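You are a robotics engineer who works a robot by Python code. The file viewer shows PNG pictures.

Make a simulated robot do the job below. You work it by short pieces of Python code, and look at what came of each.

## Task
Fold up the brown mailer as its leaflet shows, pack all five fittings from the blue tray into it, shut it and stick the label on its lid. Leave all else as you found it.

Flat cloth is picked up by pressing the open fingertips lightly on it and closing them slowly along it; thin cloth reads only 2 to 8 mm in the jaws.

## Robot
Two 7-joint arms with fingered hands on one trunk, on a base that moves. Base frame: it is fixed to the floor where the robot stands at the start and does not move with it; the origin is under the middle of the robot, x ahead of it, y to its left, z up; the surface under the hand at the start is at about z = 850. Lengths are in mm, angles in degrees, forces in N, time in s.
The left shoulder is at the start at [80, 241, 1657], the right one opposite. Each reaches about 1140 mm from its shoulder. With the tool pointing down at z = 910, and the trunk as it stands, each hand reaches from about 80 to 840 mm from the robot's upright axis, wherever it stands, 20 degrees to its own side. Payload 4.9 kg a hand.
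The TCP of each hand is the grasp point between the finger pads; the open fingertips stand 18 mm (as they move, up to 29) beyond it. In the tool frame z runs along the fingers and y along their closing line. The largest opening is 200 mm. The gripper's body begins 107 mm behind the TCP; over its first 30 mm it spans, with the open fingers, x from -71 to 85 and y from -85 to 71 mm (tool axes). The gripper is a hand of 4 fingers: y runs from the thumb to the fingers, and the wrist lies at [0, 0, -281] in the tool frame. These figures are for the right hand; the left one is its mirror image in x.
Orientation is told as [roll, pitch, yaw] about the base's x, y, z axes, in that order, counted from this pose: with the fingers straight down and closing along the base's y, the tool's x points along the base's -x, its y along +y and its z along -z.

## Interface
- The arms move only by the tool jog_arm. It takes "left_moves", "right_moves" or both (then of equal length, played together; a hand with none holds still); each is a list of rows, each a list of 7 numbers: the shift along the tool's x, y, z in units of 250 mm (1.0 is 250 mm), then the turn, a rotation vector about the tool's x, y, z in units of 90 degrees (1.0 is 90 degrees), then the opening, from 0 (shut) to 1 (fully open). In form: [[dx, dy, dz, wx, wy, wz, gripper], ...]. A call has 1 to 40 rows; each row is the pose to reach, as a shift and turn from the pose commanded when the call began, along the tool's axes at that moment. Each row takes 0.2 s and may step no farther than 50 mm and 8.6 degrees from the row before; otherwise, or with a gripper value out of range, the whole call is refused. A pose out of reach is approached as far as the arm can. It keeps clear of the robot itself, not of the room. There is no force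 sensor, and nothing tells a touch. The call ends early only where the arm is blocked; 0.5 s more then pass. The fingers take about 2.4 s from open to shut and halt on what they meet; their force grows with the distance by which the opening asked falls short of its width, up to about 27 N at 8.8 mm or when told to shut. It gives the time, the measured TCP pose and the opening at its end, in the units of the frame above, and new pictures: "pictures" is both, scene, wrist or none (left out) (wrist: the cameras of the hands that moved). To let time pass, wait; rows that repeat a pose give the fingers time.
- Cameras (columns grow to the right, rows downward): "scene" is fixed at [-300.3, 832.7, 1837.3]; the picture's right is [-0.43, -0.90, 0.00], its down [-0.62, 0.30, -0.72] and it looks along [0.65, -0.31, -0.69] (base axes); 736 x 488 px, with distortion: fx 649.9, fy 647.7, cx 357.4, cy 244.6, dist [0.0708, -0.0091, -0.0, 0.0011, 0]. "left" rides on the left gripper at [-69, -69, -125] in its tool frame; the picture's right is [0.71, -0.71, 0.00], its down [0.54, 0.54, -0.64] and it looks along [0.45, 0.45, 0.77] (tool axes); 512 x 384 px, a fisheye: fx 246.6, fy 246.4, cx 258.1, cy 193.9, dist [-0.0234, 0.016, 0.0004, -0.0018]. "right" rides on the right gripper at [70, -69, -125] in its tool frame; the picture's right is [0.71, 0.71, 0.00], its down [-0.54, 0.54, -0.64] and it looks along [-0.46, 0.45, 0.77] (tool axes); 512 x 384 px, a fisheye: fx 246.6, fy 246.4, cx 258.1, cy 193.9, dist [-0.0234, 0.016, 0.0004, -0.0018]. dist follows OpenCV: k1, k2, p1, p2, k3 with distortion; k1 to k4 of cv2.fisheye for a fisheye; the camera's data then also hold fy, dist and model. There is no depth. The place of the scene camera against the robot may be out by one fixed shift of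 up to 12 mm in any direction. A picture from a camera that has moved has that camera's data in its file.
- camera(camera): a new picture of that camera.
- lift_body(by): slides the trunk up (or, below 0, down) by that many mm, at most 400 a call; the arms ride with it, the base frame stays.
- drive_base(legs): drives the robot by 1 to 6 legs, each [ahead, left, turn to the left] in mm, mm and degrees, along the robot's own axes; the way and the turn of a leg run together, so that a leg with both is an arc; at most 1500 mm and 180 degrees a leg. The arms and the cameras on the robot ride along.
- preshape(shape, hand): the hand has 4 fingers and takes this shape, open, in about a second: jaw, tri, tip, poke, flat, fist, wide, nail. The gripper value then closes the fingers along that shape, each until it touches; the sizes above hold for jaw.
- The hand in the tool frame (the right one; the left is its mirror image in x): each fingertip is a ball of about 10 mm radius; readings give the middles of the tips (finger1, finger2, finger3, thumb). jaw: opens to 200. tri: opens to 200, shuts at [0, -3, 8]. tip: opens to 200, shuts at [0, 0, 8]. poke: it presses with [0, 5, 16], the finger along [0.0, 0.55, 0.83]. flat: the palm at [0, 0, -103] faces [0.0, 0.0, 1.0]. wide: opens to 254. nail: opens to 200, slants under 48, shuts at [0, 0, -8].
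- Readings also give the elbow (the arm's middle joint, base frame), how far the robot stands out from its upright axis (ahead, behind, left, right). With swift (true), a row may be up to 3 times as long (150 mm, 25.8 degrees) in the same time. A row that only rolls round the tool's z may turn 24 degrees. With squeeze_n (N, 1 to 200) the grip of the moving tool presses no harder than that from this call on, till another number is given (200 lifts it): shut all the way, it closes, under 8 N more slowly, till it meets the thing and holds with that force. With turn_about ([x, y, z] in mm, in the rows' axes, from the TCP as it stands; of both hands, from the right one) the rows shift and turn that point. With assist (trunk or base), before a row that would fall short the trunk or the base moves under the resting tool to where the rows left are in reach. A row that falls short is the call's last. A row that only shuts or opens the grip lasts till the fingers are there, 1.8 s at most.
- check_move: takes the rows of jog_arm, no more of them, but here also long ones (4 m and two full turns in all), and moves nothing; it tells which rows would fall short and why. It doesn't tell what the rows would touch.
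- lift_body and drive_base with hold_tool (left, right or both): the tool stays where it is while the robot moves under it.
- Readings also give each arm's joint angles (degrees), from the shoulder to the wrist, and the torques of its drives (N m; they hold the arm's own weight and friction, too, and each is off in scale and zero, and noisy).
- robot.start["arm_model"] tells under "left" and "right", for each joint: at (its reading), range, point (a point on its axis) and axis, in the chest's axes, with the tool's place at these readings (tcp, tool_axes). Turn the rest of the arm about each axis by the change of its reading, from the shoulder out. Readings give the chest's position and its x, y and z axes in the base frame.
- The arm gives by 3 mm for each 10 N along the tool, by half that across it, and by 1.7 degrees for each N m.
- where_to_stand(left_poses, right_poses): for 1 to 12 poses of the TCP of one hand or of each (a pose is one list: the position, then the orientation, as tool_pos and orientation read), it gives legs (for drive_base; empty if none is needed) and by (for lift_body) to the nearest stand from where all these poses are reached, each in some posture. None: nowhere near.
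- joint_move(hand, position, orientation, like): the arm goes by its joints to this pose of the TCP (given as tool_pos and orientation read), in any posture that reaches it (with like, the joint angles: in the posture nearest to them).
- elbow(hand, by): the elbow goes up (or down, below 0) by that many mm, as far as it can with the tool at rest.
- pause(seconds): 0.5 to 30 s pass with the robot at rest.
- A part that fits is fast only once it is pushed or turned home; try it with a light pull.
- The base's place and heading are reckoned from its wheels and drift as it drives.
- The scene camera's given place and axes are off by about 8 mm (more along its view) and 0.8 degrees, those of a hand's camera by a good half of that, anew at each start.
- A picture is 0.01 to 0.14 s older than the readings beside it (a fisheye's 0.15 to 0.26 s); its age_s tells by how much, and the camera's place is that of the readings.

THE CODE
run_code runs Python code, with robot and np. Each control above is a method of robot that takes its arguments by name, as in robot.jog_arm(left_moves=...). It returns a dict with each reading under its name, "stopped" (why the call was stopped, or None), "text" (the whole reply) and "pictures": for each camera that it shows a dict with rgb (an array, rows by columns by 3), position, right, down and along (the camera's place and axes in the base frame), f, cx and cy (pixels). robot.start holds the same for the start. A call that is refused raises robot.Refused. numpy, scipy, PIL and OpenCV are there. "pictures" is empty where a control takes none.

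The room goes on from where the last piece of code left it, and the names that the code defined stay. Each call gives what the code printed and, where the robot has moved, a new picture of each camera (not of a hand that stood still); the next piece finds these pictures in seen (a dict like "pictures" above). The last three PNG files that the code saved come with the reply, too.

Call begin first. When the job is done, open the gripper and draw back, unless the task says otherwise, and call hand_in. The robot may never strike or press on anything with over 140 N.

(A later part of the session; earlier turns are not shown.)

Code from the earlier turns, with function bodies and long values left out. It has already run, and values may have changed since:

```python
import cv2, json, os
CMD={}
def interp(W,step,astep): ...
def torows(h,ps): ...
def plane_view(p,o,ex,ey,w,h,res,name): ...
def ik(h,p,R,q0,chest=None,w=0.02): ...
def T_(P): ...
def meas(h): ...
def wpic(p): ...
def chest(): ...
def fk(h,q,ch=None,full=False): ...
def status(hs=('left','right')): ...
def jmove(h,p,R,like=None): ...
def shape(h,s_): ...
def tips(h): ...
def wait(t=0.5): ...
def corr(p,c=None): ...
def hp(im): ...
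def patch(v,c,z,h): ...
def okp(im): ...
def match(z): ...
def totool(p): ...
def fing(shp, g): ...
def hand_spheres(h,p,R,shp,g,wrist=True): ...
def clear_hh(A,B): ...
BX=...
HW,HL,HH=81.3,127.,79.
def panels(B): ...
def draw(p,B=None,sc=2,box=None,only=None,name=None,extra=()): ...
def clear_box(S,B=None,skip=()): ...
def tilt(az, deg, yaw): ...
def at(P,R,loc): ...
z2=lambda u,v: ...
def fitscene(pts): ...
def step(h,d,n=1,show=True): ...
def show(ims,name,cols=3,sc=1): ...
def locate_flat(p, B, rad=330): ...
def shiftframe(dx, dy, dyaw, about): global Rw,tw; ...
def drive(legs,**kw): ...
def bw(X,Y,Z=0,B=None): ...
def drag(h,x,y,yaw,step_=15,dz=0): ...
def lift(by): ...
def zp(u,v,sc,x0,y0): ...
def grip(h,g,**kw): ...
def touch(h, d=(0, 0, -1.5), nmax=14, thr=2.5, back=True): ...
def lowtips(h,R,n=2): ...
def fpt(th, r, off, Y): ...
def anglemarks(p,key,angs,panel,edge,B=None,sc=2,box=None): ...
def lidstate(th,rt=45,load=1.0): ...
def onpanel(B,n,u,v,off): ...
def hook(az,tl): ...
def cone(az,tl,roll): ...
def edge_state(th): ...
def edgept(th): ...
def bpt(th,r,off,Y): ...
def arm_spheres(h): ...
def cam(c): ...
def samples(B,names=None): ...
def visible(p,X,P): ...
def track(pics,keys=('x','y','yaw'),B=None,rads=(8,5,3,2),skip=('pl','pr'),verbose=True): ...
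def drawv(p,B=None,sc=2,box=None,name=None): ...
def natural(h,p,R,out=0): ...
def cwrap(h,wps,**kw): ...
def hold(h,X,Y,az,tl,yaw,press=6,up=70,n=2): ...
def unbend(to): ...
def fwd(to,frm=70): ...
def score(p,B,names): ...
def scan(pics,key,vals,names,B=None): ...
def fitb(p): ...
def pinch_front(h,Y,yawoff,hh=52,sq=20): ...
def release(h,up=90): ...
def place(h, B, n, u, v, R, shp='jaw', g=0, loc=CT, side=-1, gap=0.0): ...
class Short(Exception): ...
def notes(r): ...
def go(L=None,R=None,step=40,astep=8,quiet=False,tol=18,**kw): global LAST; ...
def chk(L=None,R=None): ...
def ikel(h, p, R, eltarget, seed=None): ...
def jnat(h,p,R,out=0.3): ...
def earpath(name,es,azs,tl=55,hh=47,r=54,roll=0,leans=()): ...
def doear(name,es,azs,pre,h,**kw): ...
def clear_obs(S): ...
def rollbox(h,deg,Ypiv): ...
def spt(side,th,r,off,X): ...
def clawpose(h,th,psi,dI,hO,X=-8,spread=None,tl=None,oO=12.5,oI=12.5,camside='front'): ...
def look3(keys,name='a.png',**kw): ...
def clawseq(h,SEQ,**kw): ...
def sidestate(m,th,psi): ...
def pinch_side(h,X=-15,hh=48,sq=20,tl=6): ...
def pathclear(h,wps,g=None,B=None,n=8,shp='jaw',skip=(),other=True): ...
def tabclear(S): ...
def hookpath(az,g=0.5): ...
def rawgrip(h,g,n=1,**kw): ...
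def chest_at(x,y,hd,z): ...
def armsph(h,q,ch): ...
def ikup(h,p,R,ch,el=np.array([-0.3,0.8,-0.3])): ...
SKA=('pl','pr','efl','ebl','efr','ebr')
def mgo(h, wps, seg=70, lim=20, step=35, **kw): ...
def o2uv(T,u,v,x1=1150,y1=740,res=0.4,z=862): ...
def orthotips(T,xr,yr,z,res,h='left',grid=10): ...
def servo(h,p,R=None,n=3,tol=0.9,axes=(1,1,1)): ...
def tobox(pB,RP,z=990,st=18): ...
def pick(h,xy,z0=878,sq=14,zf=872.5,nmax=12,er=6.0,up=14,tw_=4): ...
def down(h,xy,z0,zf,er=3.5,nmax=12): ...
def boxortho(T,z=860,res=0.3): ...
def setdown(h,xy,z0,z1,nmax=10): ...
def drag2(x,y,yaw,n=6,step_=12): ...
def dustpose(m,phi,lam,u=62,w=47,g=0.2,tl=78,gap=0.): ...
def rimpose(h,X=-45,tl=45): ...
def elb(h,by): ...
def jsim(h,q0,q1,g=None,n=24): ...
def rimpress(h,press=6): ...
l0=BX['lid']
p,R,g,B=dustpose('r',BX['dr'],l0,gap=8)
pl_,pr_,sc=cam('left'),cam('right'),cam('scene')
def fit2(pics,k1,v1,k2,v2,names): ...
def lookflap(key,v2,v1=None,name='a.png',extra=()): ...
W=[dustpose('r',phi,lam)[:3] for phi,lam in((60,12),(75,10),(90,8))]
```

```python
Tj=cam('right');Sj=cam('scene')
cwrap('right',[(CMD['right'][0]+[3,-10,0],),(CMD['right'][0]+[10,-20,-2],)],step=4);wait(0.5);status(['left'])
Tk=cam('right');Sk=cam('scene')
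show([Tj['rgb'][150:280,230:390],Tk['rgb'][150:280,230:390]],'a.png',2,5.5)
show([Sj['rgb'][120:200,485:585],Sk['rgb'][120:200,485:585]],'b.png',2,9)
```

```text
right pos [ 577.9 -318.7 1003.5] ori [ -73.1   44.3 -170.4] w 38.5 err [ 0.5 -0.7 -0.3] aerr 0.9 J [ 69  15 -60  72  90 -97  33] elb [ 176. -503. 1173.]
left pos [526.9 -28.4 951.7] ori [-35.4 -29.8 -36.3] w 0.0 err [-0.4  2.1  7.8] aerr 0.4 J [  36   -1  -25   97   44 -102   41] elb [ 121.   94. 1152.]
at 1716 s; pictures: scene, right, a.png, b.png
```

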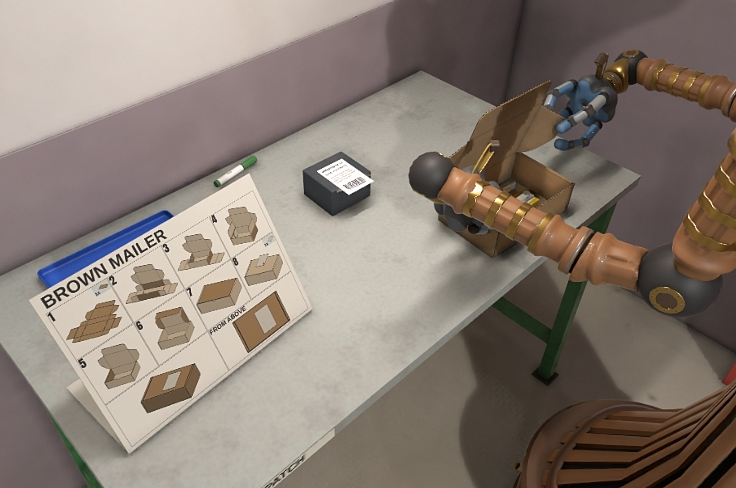

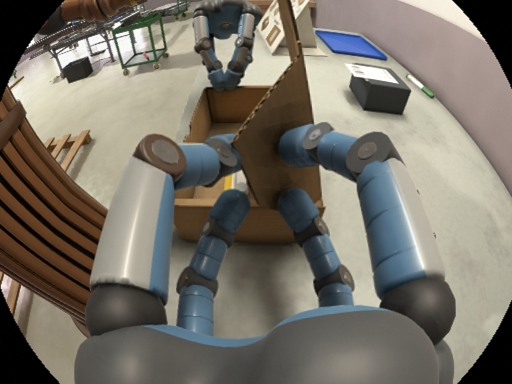

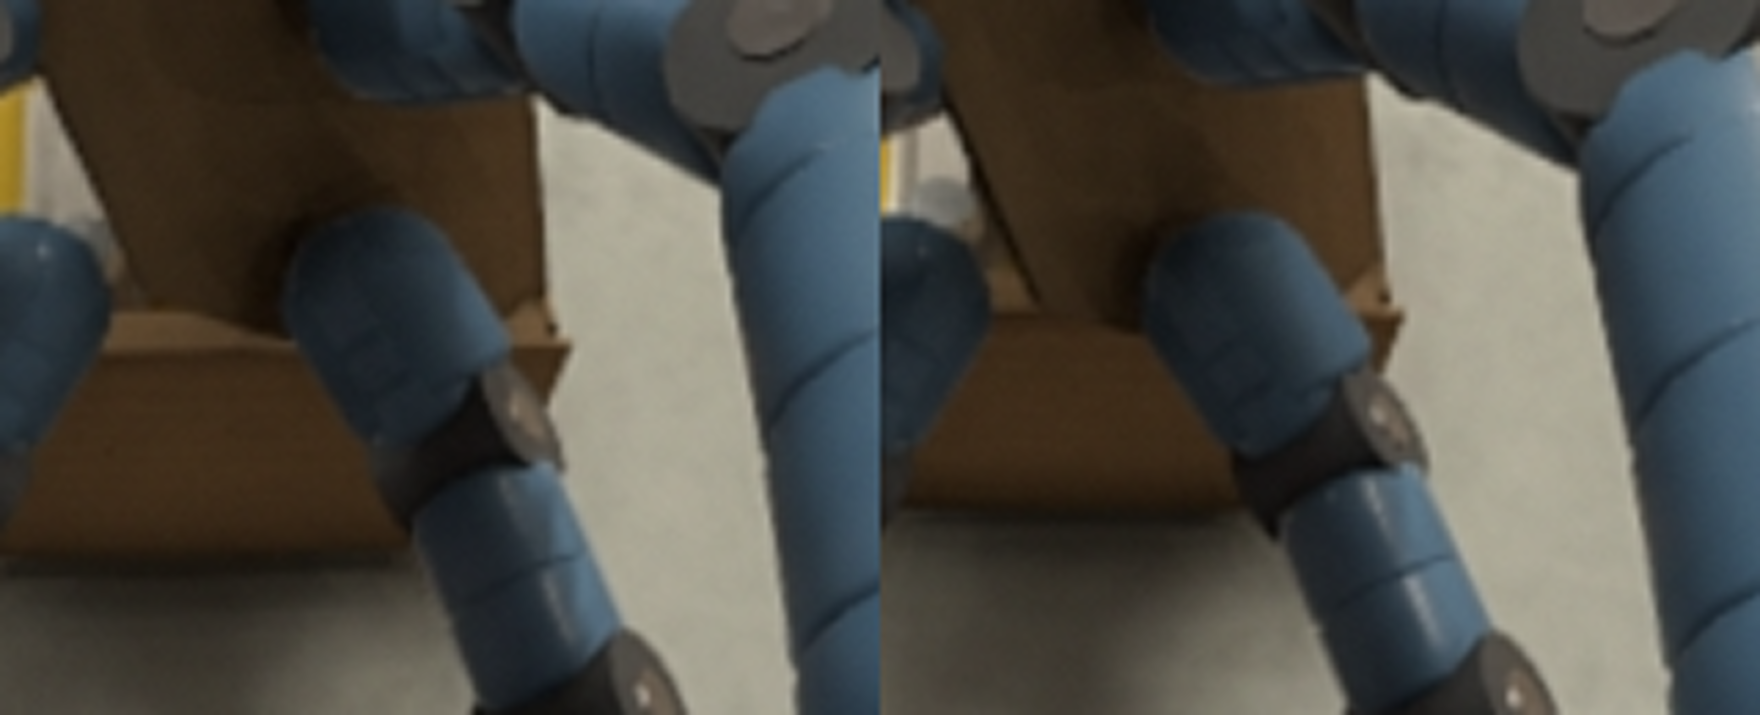

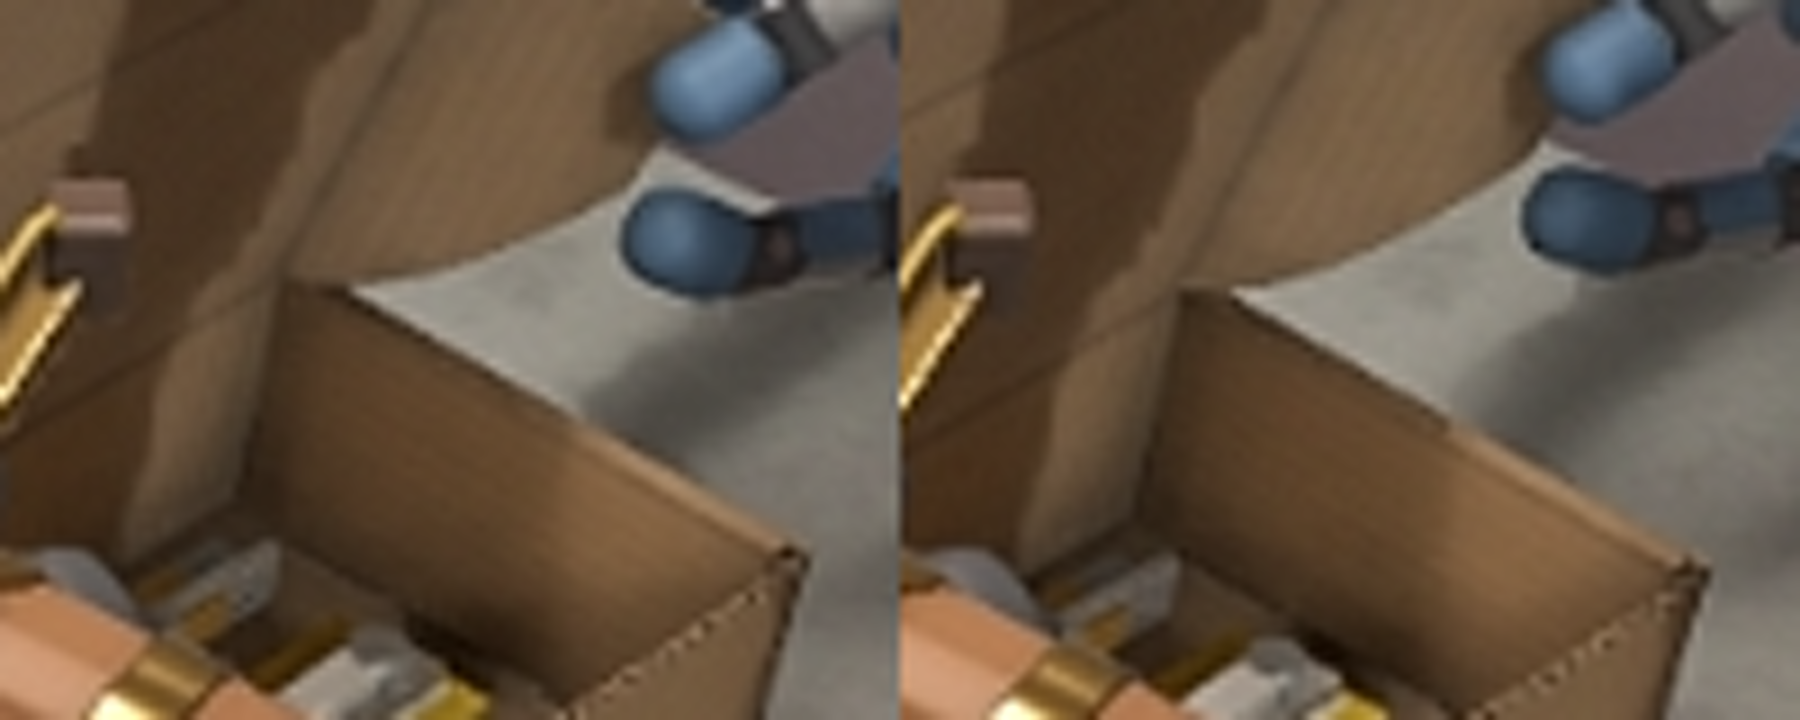

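```python
_=lookflap('dr',np.arange(40,71,3.))
Rp,t=panels(BX)['dr'][1];print('tips in flap frame (u,-w,off)',((tips('right')-t)@Rp).round(1))
cwrap('right',[(CMD['right'][0]+[18,-8,3],),(CMD['right'][0]+[28,-30,5],),(CMD['right'][0]+[28,-65,5],)],step=6)
grip('right',0.0);wait(0.5)
_=lookflap('dr',np.arange(10,61,4.),name='b.png')
```

```text
(np.float64(0.3092518616648778), np.float64(13.785497804325084), np.float64(52.0))
{'x': 566.5, 'y': -155.6, 'yaw': -3.1, 'lid': 12.1, 'dr': 49.6} n 627 med 0.5
tips in flap frame (u,-w,off) [[102.1 -34.4 -11.9]
 [ 60.3 -46.8 -14.4]
 [ 67.8 -76.9  11.5]
 [106.8 -63.4  10.2]]
right pos [ 605.9 -383.5 1008.3] ori [ -73.3   43.6 -170. ] w 40.0 err [ 0.5 -0.4 -0.5] aerr 0.2 J [ 63  25 -58  61  97 -98  29] elb [ 218. -559. 1201.]
right width 0.3
(np.float64(0.30458270392669246), np.float64(6.067673981164722), np.float64(26.0))
{'x': 566.5, 'y': -155.2, 'yaw': -3.3, 'lid': 5.4, 'dr': 26.7} n 613 med 0.51
at 1722 s; pictures: scene, right, a.png, b.png
```

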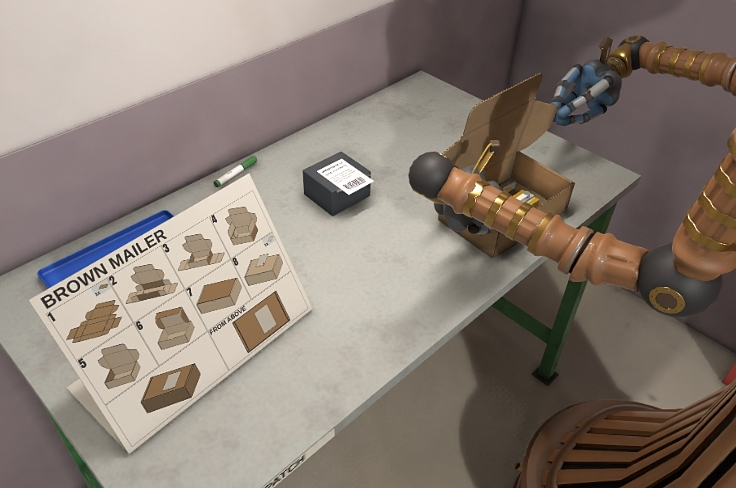

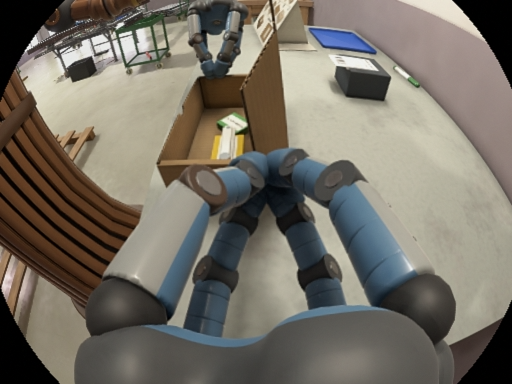

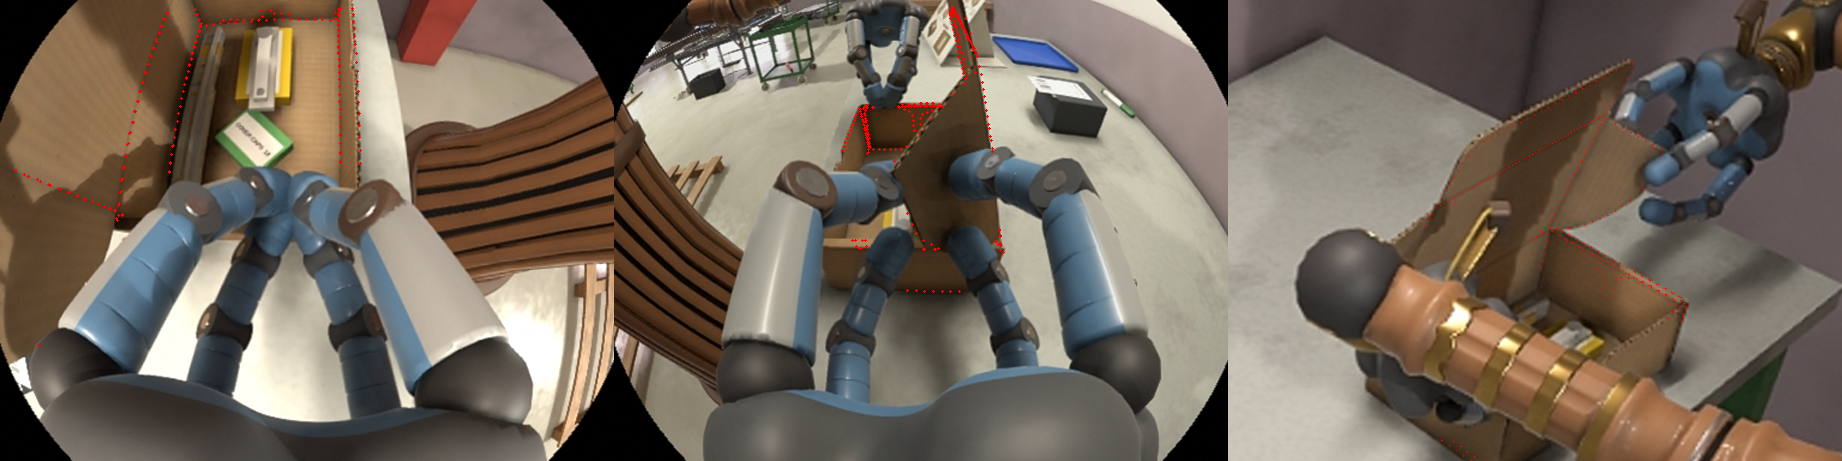

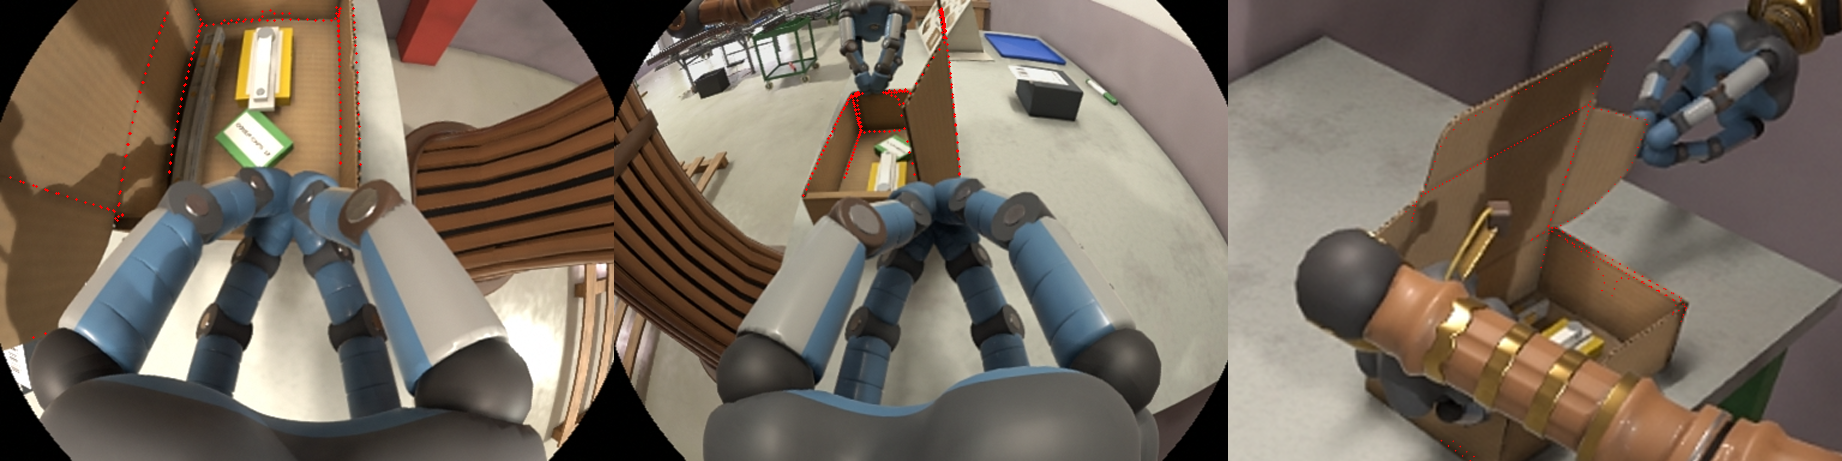

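```python
import inspect
print(BX)
status()
```

```text
{'x': 566.4771464849529, 'y': -155.22282569484037, 'z': 851.5, 'yaw': -3.3056656061898453, 'f': 86.46540987202442, 'b': 91.52728425130526, 'efl': 90, 'efr': 91.18546451534095, 'ebl': 90, 'ebr': 93.54344659153189, 'sl': 89.30175575204285, 'sr': 89.32893086585649, 'pl': 90, 'pr': 90, 'il': 90, 'ir': 90, 'lid': 5.439611098467041, 'dl': 2.1547287228634873, 'dr': 26.74169459512903, 't': 6.039514593229}
left pos [526.9 -28.5 951.7] ori [-35.4 -29.8 -36.3] w 0.0 err [-0.4  1.9  7.8] aerr 0.4 J [  36   -1  -25   97   45 -102   41] elb [ 121.   94. 1152.]
right pos [ 605.9 -383.9 1008.5] ori [ -73.4   43.7 -169.9] w 0.3 err [ 0.4 -0.8 -0.3] aerr 0.1 J [ 63  25 -58  61  97 -98  29] elb [ 218. -559. 1201.]
at 1722 s; pictures: none, as the robot has not moved
```

```python
lookflap('dr',np.arange(0,70,2.0))
```

```text
(np.float64(0.30824878730852645), np.float64(5.439611098467041), np.float64(26.0))
{'x': 566.5, 'y': -155.4, 'yaw': -3.4, 'lid': 5.4, 'dr': 25.9} n 617 med 0.5
at 1722 s; pictures: a.png
```

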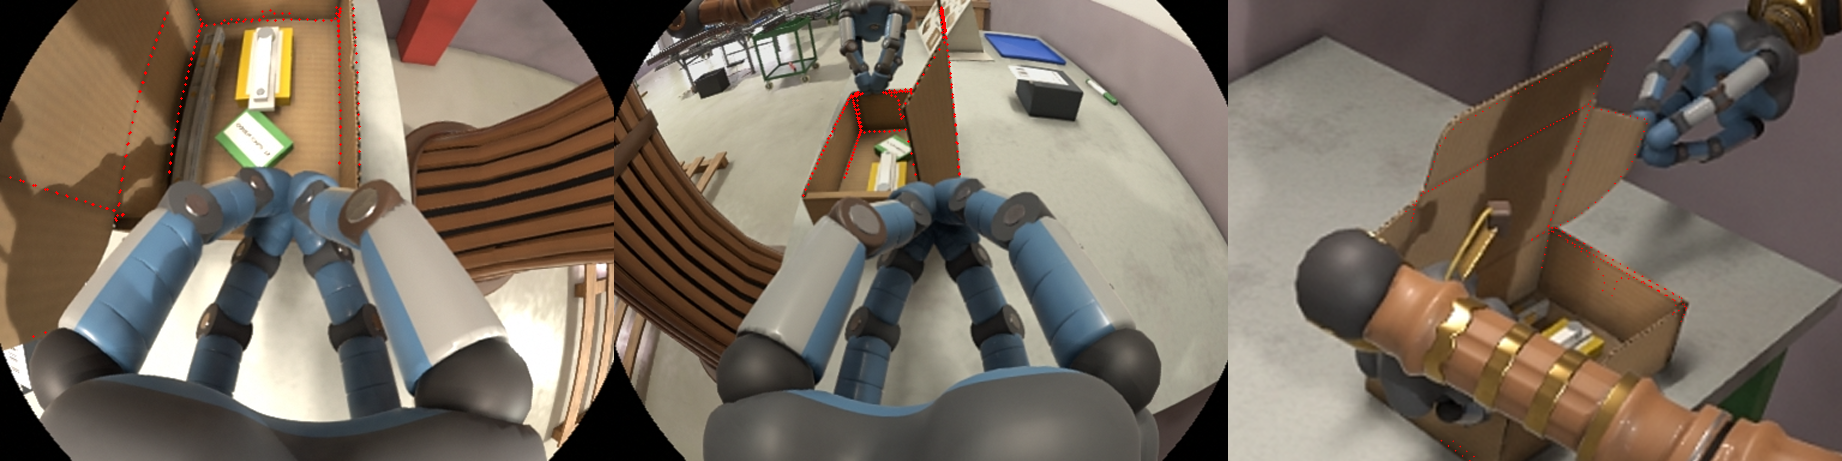

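```python
def dpush(m,phi,lam,u=76,w=54,daz=15,tl=78,gap=0.):
    h='left' if m=='l' else 'right';sy=1 if m=='l' else -1;B=dict(BX,lid=lam,**{'d'+m:phi})
    R=tilt(sy*(90-daz)+BX['yaw'],tl,(-45 if m=='l' else -135)-sy*daz+BX['yaw'])
    p,off=place(h,B,'d'+m,u,sy*w,R,gap=gap)
    return p,R,0.,B
for phi,lam,w,daz in[(26,5.4,56,20),(35,9,56,20),(45,12,55,20),(55,12,54,15),(65,11,53,10),(80,9,52,5),(95,7,50,0),(110,6,48,0),(125,6,46,0)]:
    p,R,g,B=dpush('r',phi,lam,w=w,daz=daz);S=hand_spheres('right',p,R,'jaw',0)
    Rp,t=panels(B)['dr'][1];tp=np.array([[10,0,8],[0,10,8],[-10,0,8],[0,-10,8]])@R.T+p
    print(phi,p.round(),clear_box(S,B),((tp-t)@Rp).round().tolist())
p,R,g,B=dpush('r',26,5.4,w=56,daz=20,gap=10)
p0=CMD['right'][0]
wps=[(np.array([p[0]+5,p0[1],p[2]]),R,0),(p,R,0)]
pathclear('right',wps);chk(R=wps+[dpush('r',phi,lam,w=w,daz=daz)[:3] for phi,lam,w,daz in[(45,12,55,20),(80,9,52,5),(125,6,46,0)]])
```

```text
26 [ 618. -342. 1006.] {'dr': -1.0} [[82.0, -50.0, -21.0], [68.0, -53.0, -22.0], [70.0, -63.0, -12.0], [84.0, -60.0, -12.0]]
35 [ 604. -339. 1003.] {'dr': -1.0} [[82.0, -49.0, -19.0], [68.0, -52.0, -20.0], [70.0, -64.0, -12.0], [84.0, -61.0, -11.0]]
45 [ 592. -332.  999.] {'dr': -1.0} [[81.0, -47.0, -17.0], [68.0, -51.0, -18.0], [71.0, -63.0, -12.0], [85.0, -60.0, -12.0]]
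55 [ 585. -325.  997.] {'dr': -1.0} [[81.0, -46.0, -16.0], [68.0, -50.0, -17.0], [71.0, -63.0, -12.0], [85.0, -59.0, -11.0]]
65 [ 580. -317.  997.] {'dr': -1.0} [[81.0, -45.0, -15.0], [68.0, -48.0, -17.0], [71.0, -62.0, -13.0], [84.0, -58.0, -11.0]]
80 [ 576. -304.  998.] {'dr': -1.0} [[82.0, -44.0, -13.0], [68.0, -46.0, -15.0], [71.0, -60.0, -14.0], [84.0, -58.0, -12.0]]
95 [ 576. -291.  999.] {'dr': -1.0} [[82.0, -42.0, -12.0], [68.0, -44.0, -15.0], [70.0, -58.0, -16.0], [84.0, -56.0, -13.0]]
110 [ 579. -280. 1001.] {'dr': -1.0, 'lid': 20.0} [[82.0, -41.0, -11.0], [68.0, -41.0, -15.0], [70.0, -55.0, -20.0], [84.0, -54.0, -16.0]]
125 [ 582. -270. 1001.] {'dr': -1.0, 'lid': 11.4} [[82.0, -40.0, -12.0], [68.0, -40.0, -15.0], [70.0, -51.0, -23.0], [84.0, -51.0, -20.0]]
[ 632. -383. 1007.] {} other 326 zmin 961 obs 437
[ 627. -347. 1007.] {'dr': 8.8} other 296 zmin 961 obs 408
every row is in reach
at 1722 s; pictures: scene
```

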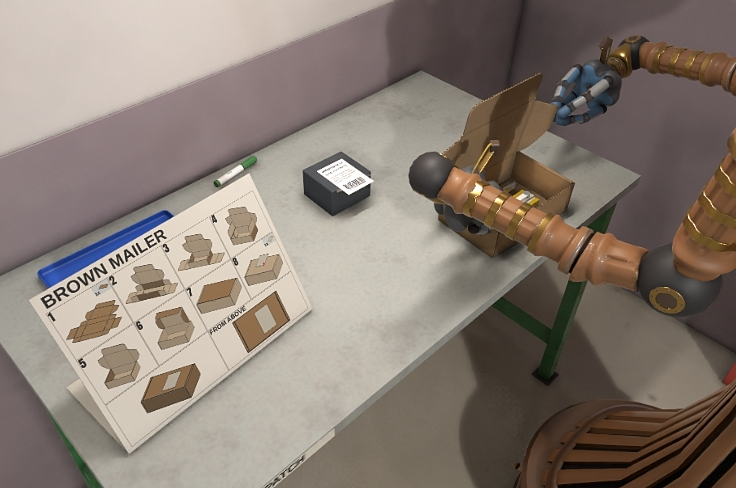

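```python
def dseq(m,seq,lim=4.5,u=78):
    h='left' if m=='l' else 'right'
    for phi,lam,w,daz in seq:
        p,R,g,B=dpush(m,phi,lam,u=u,w=w,daz=daz);cwrap(h,[(p,R,0)],step=6,astep=3,quiet=True)
        e=meas(h)[0]-p;print(phi,e.round(1))
        if np.linalg.norm(e)>lim: print('stop');break
    BX['d'+m]=phi;BX['lid']=lam
p,R,g,B=dpush('r',26,5.4,u=78,w=51,daz=20,gap=10)
go(R=[(np.array([p[0]+5,p0[1],p[2]]),R,0),(p,R,0)],step=20)
dseq('r',[(26,5.4,51,20),(35,9,51,20),(45,12,50,20),(55,12,50,15)])
lookflap('dr',np.arange(30,75,2.0));
```

```text
right pos [ 627.7 -341.3 1008.9] ori [ -73.1   43.4 -151.6] w 0.3 err [-1.5  1.6 -0.5] aerr 0.4 J [  40   38  -56   39  104 -104   17] elb [ 341. -548. 1262.]
26 [-1.5  0.9 -0.3]
35 [-0.8 -0.5 -2. ]
45 [ 0.9  0.9 -0.8]
55 [-1.1  0.7 -0.3]
(np.float64(0.28751829099670934), np.float64(6.0), np.float64(72.0))
{'x': 567.1, 'y': -156.8, 'yaw': -2.9, 'lid': 7.4, 'dr': 71.4} n 556 med 0.53
at 1727 s; pictures: scene, right, a.png
```

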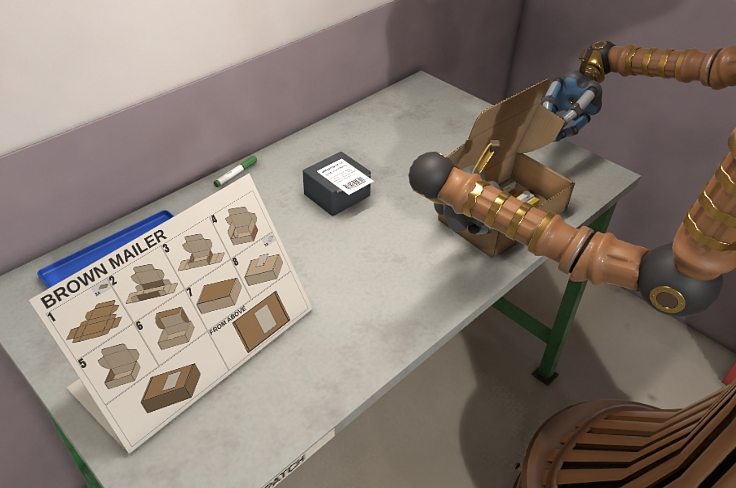

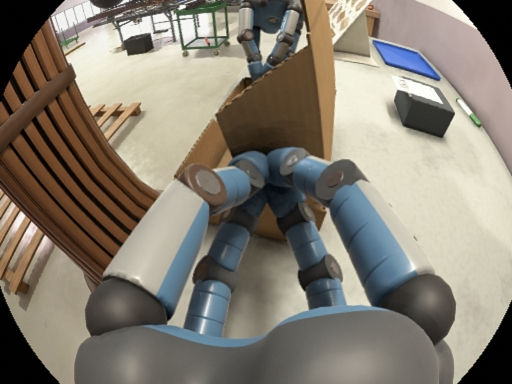

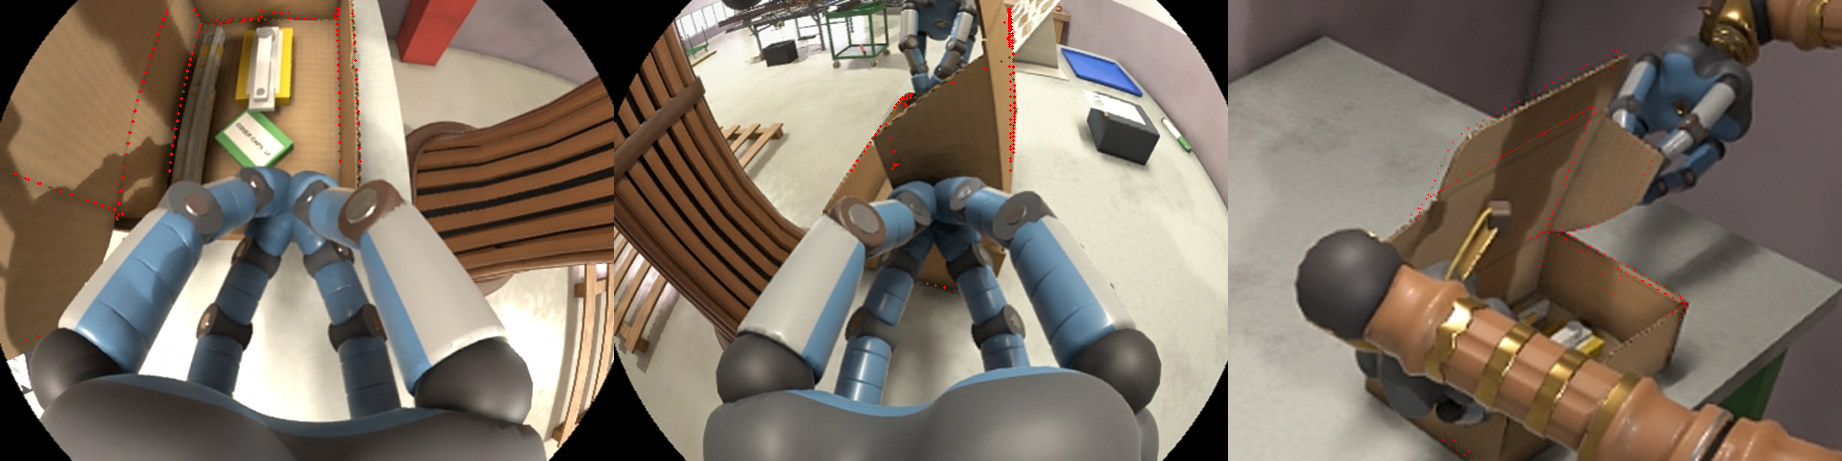

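```python
BX.update(x=566.5,y=-155.3,yaw=-3.35)
dseq('r',[(65,12,50,10),(80,10,50,5),(95,8,49,0)])
pics=[cam('left'),cam('right'),cam('scene')]
BX['lid']=10
track(pics,['x','y','yaw','lid','dr'],rads=(5,3,2),skip=SKA)
def sh3(pics,name='a.png'): show([drawv(pics[0],sc=1.2),drawv(pics[1],sc=1.2),cv2.resize(drawv(pics[2],sc=4,box=(380,55,640,250)),(614,461))],name,3)
sh3(pics)
```

```text
65 [0.7 1.4 0.6]
80 [-0.1  1.1 -2.4]
95 [-1.5  0.4 -1.3]
{'x': 566.8, 'y': -155.3, 'yaw': -3.5, 'lid': 9.0, 'dr': 90.8} n 612 med 0.53
at 1730 s; pictures: scene, right, a.png
```

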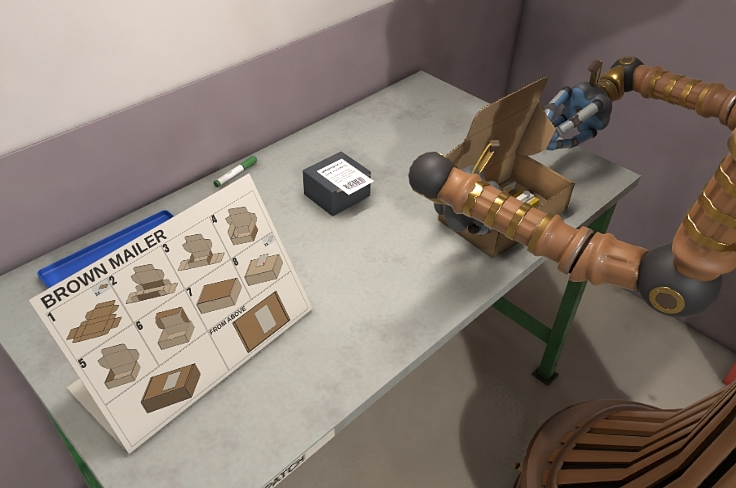

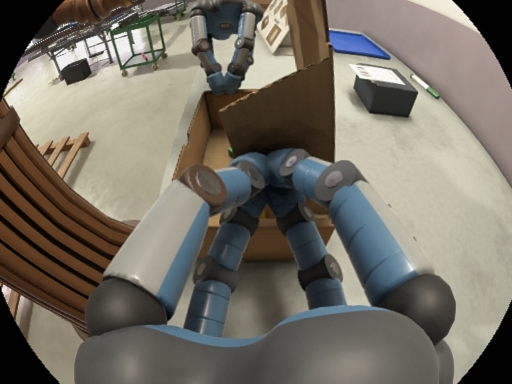

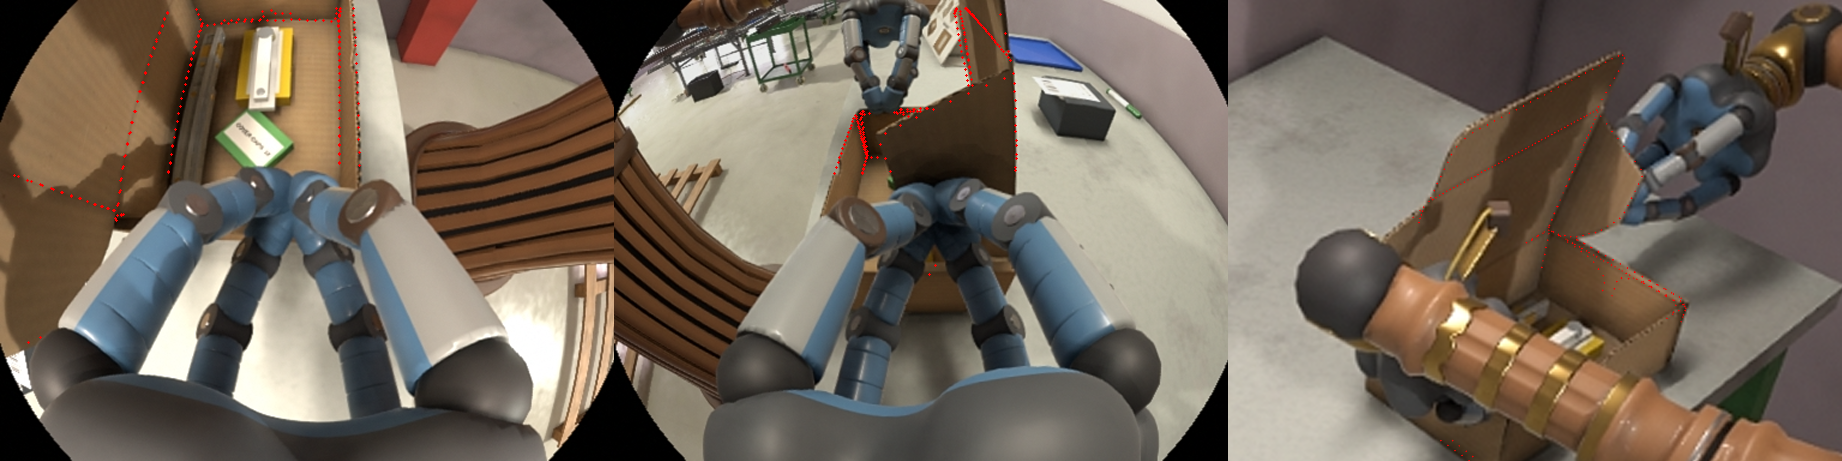

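```python
dseq('r',[(105,8,49,-3),(115,7,48,-6),(125,6.5,47,-10)])
pics=[cam('left'),cam('right'),cam('scene')]
track(pics,['x','y','yaw','lid','dr'],rads=(5,3,2),skip=SKA);sh3(pics,'b.png')
dseq('r',[(105,7,49,-3),(85,7,49,0)])
step('right',[0,-20,0],1)
BX['dr']=90
pics=[cam('left'),cam('right'),cam('scene')]
print(scan(pics,'dr',np.arange(70,115,2.),['dr']))
track(pics,['x','y','yaw','lid','dr'],rads=(5,3,2),skip=SKA);sh3(pics)
```

```text
105 [-2.7 -0.3 -1.4]
115 [-0.3  1.1  0.1]
125 [-1.2 -0.2 -0.7]
{'x': 566.7, 'y': -154.2, 'yaw': -3.3, 'lid': 5.0, 'dr': 116.0} n 612 med 0.49
105 [-1.3  0.3 -2. ]
85 [ 0.4  0.6 -0.8]
[ 578.9 -318.7 1001.9] err [ 0.2 -0.4 -0.6] a 0.4 tipz [1005.8  992.9  991.9 1004.1] tq [-1.7 15.6  0.8  7.8  1.8 -0.2  0.2]
72.0
{'x': 566.6, 'y': -156.1, 'yaw': -3.0, 'lid': 4.3, 'dr': 77.5} n 613 med 0.47
at 1735 s; pictures: scene, right, b.png, a.png
```

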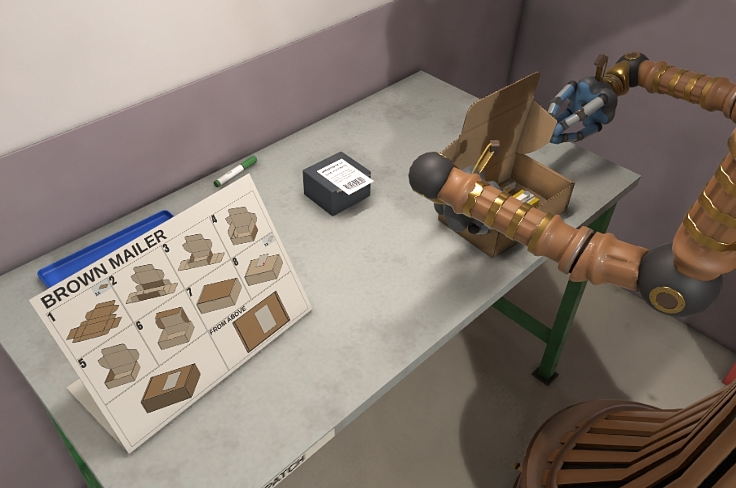

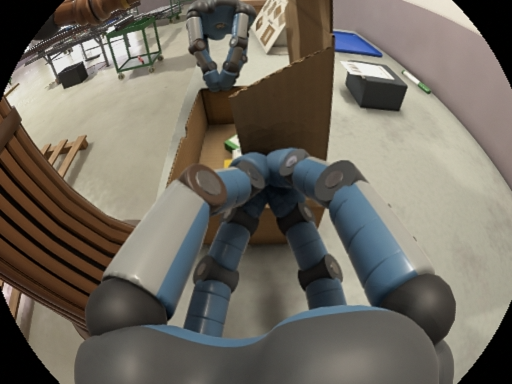

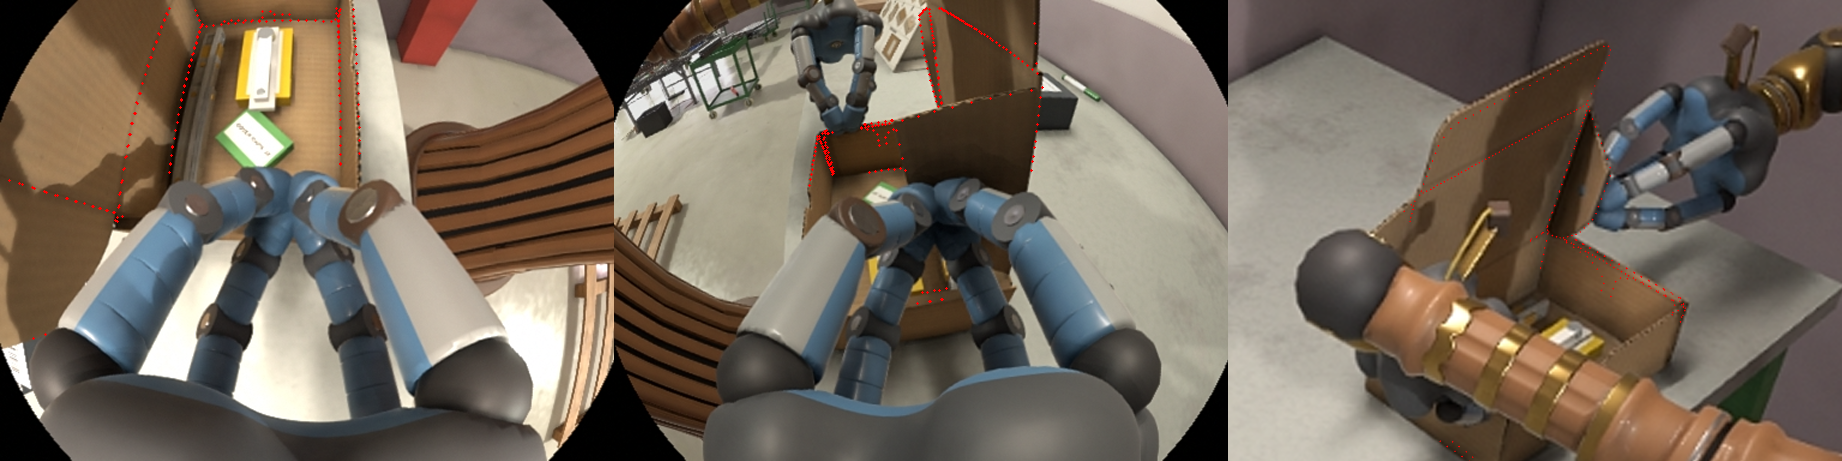

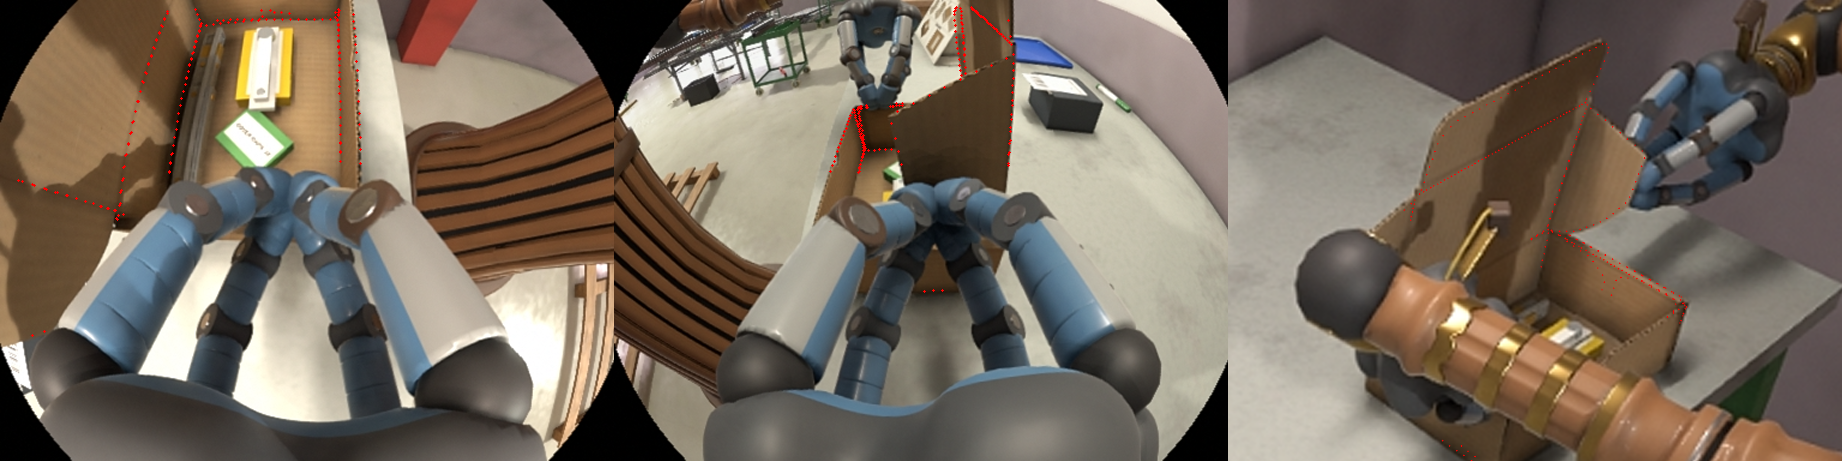

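```python
BX.update(x=566.6,y=-155.2,yaw=-3.3,lid=4.5)
seq=[(85,5,49,0),(105,5,49,-5),(120,4.5,48,-14),(130,4,48,-22),(140,3,48,-30),(148,3,48,-36)]
for phi,lam,w,daz in seq:
    p,R,g,B=dpush('r',phi,lam,u=78,w=w,daz=daz);S=hand_spheres('right',p,R,'jaw',0)
    Rp,t=panels(B)['dr'][1];tp=np.array([[10,0,8],[0,10,8],[-10,0,8],[0,-10,8]])@R.T+p
    print(phi,p.round(),clear_box(S,B),((tp-t)@Rp).round().tolist())
chk(R=[dpush('r',phi,lam,u=78,w=w,daz=daz)[:3] for phi,lam,w,daz in seq])
```

```text
85 [ 581. -300. 1004.] {'dr': -1.0} [[84.0, -41.0, -13.0], [71.0, -43.0, -16.0], [72.0, -57.0, -14.0], [86.0, -55.0, -12.0]]
105 [ 578. -283. 1004.] {'dr': -1.0} [[84.0, -41.0, -12.0], [71.0, -42.0, -15.0], [72.0, -56.0, -17.0], [86.0, -55.0, -14.0]]
120 [ 580. -271. 1004.] {'dr': -1.0, 'lid': 22.1} [[84.0, -41.0, -12.0], [71.0, -41.0, -15.0], [72.0, -55.0, -19.0], [86.0, -54.0, -15.0]]
130 [ 583. -263. 1005.] {'dr': -1.0, 'lid': 21.3} [[84.0, -41.0, -12.0], [71.0, -41.0, -15.0], [72.0, -54.0, -19.0], [86.0, -54.0, -16.0]]
140 [ 587. -255. 1006.] {'dr': -1.0, 'lid': 20.7} [[85.0, -41.0, -11.0], [71.0, -41.0, -15.0], [72.0, -54.0, -20.0], [86.0, -54.0, -16.0]]
148 [ 591. -249. 1007.] {'dr': -1.0, 'lid': 19.8} [[85.0, -41.0, -11.0], [71.0, -41.0, -15.0], [72.0, -54.0, -20.0], [86.0, -54.0, -17.0]]
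every row is in reach
at 1735 s; pictures: scene
```

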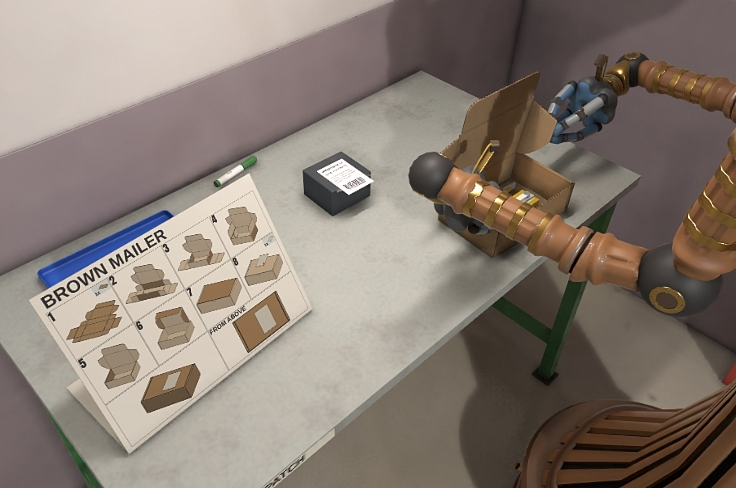

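```python
dseq('r',[(85,5,49,0),(105,5,49,-5),(120,4,49,-14),(130,2.5,49,-22),(140,1,49,-30)])
pics=[cam('left'),cam('right'),cam('scene')]
track(pics,['x','y','yaw','lid','dr'],rads=(5,3,2),skip=SKA);sh3(pics,'b.png')
```

```text
85 [0.4 1.9 0.2]
105 [ 0.   1.2 -2.5]
120 [-0.6  0.8 -1.7]
130 [-1.7  1.3 -1.3]
140 [-0.3  1.4 -0.8]
{'x': 565.5, 'y': -153.5, 'yaw': -3.4, 'lid': -2.4, 'dr': 133.0} n 644 med 0.5
at 1740 s; pictures: scene, right, b.png
```

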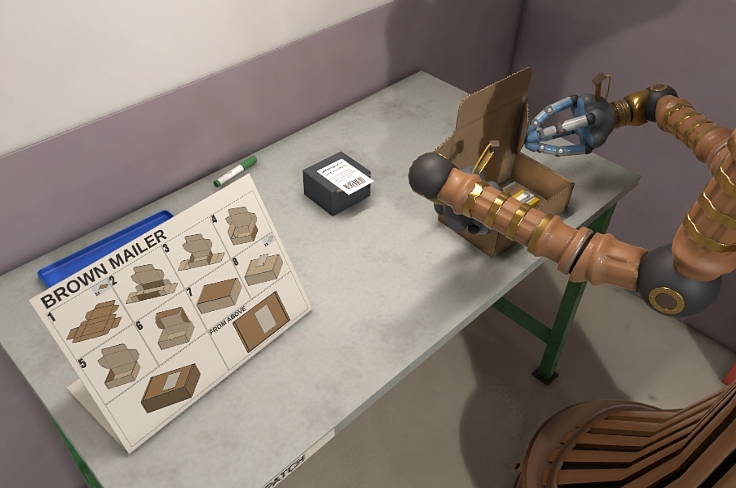

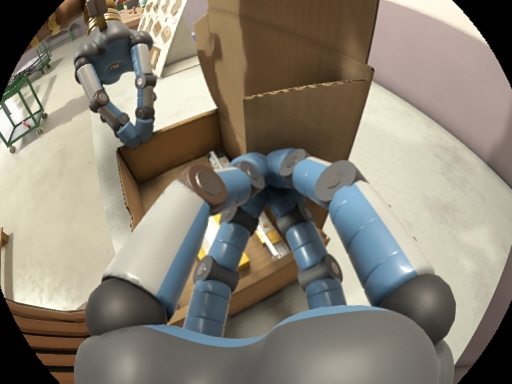

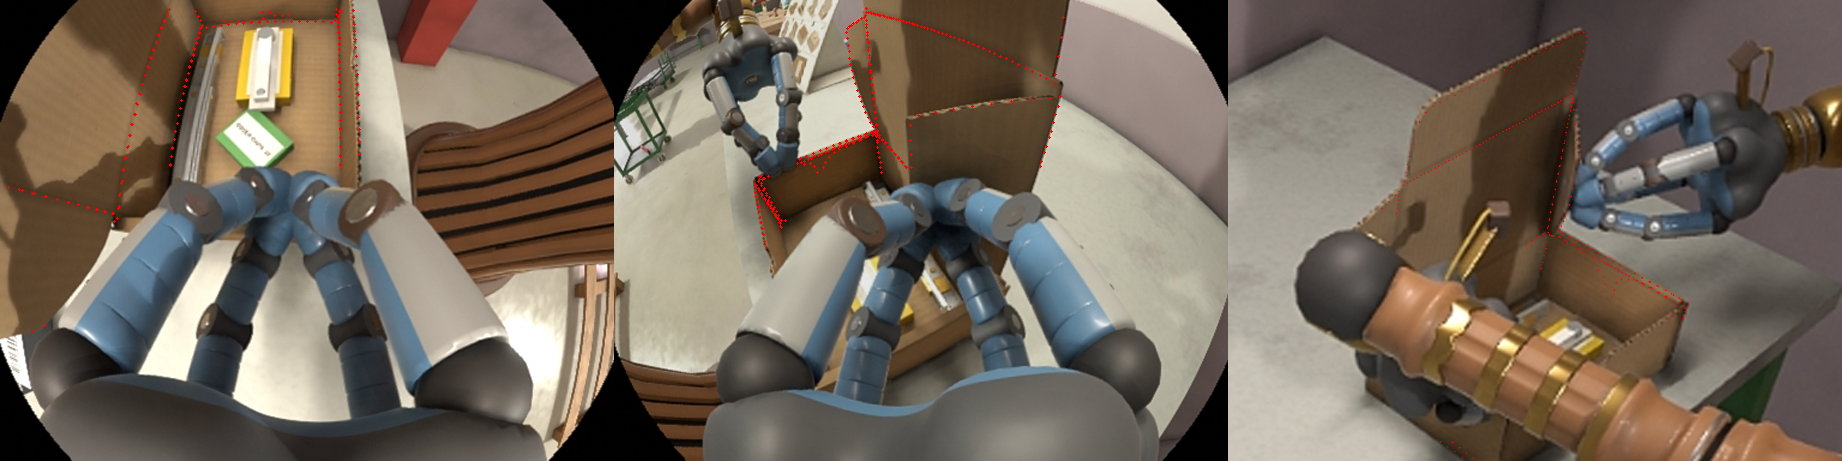

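```python
BX.update(x=566.6,y=-155.2,yaw=-3.3)
wait(1.0)
dseq('r',[(125,1,49,-20),(105,2,49,-8),(85,2,49,0)])
step('right',[0,-15,0],1)
BX['dr']=92
pics=[cam('left'),cam('right'),cam('scene')]
print(scan(pics,'dr',np.arange(70,115,2.),['dr']))
track(pics,['x','y','yaw','lid','dr'],rads=(5,3,2),skip=SKA);sh3(pics)
```

```text
125 [-1.5  0.9 -1.8]
105 [ 1.2  1.6 -0.1]
85 [-0.5  1.  -1.4]
[ 585.1 -315.1 1006.8] err [ 0.4  0.1 -0.2] a 0.4 tipz [1011.   998.2  997.2 1009.4] tq [-1.  15.8  1.2  7.6  1.9 -0.2  0.2]
96.0
{'x': 566.1, 'y': -156.2, 'yaw': -3.0, 'lid': 0.1, 'dr': 91.5} n 614 med 0.46
at 1745 s; pictures: scene, right, a.png
```

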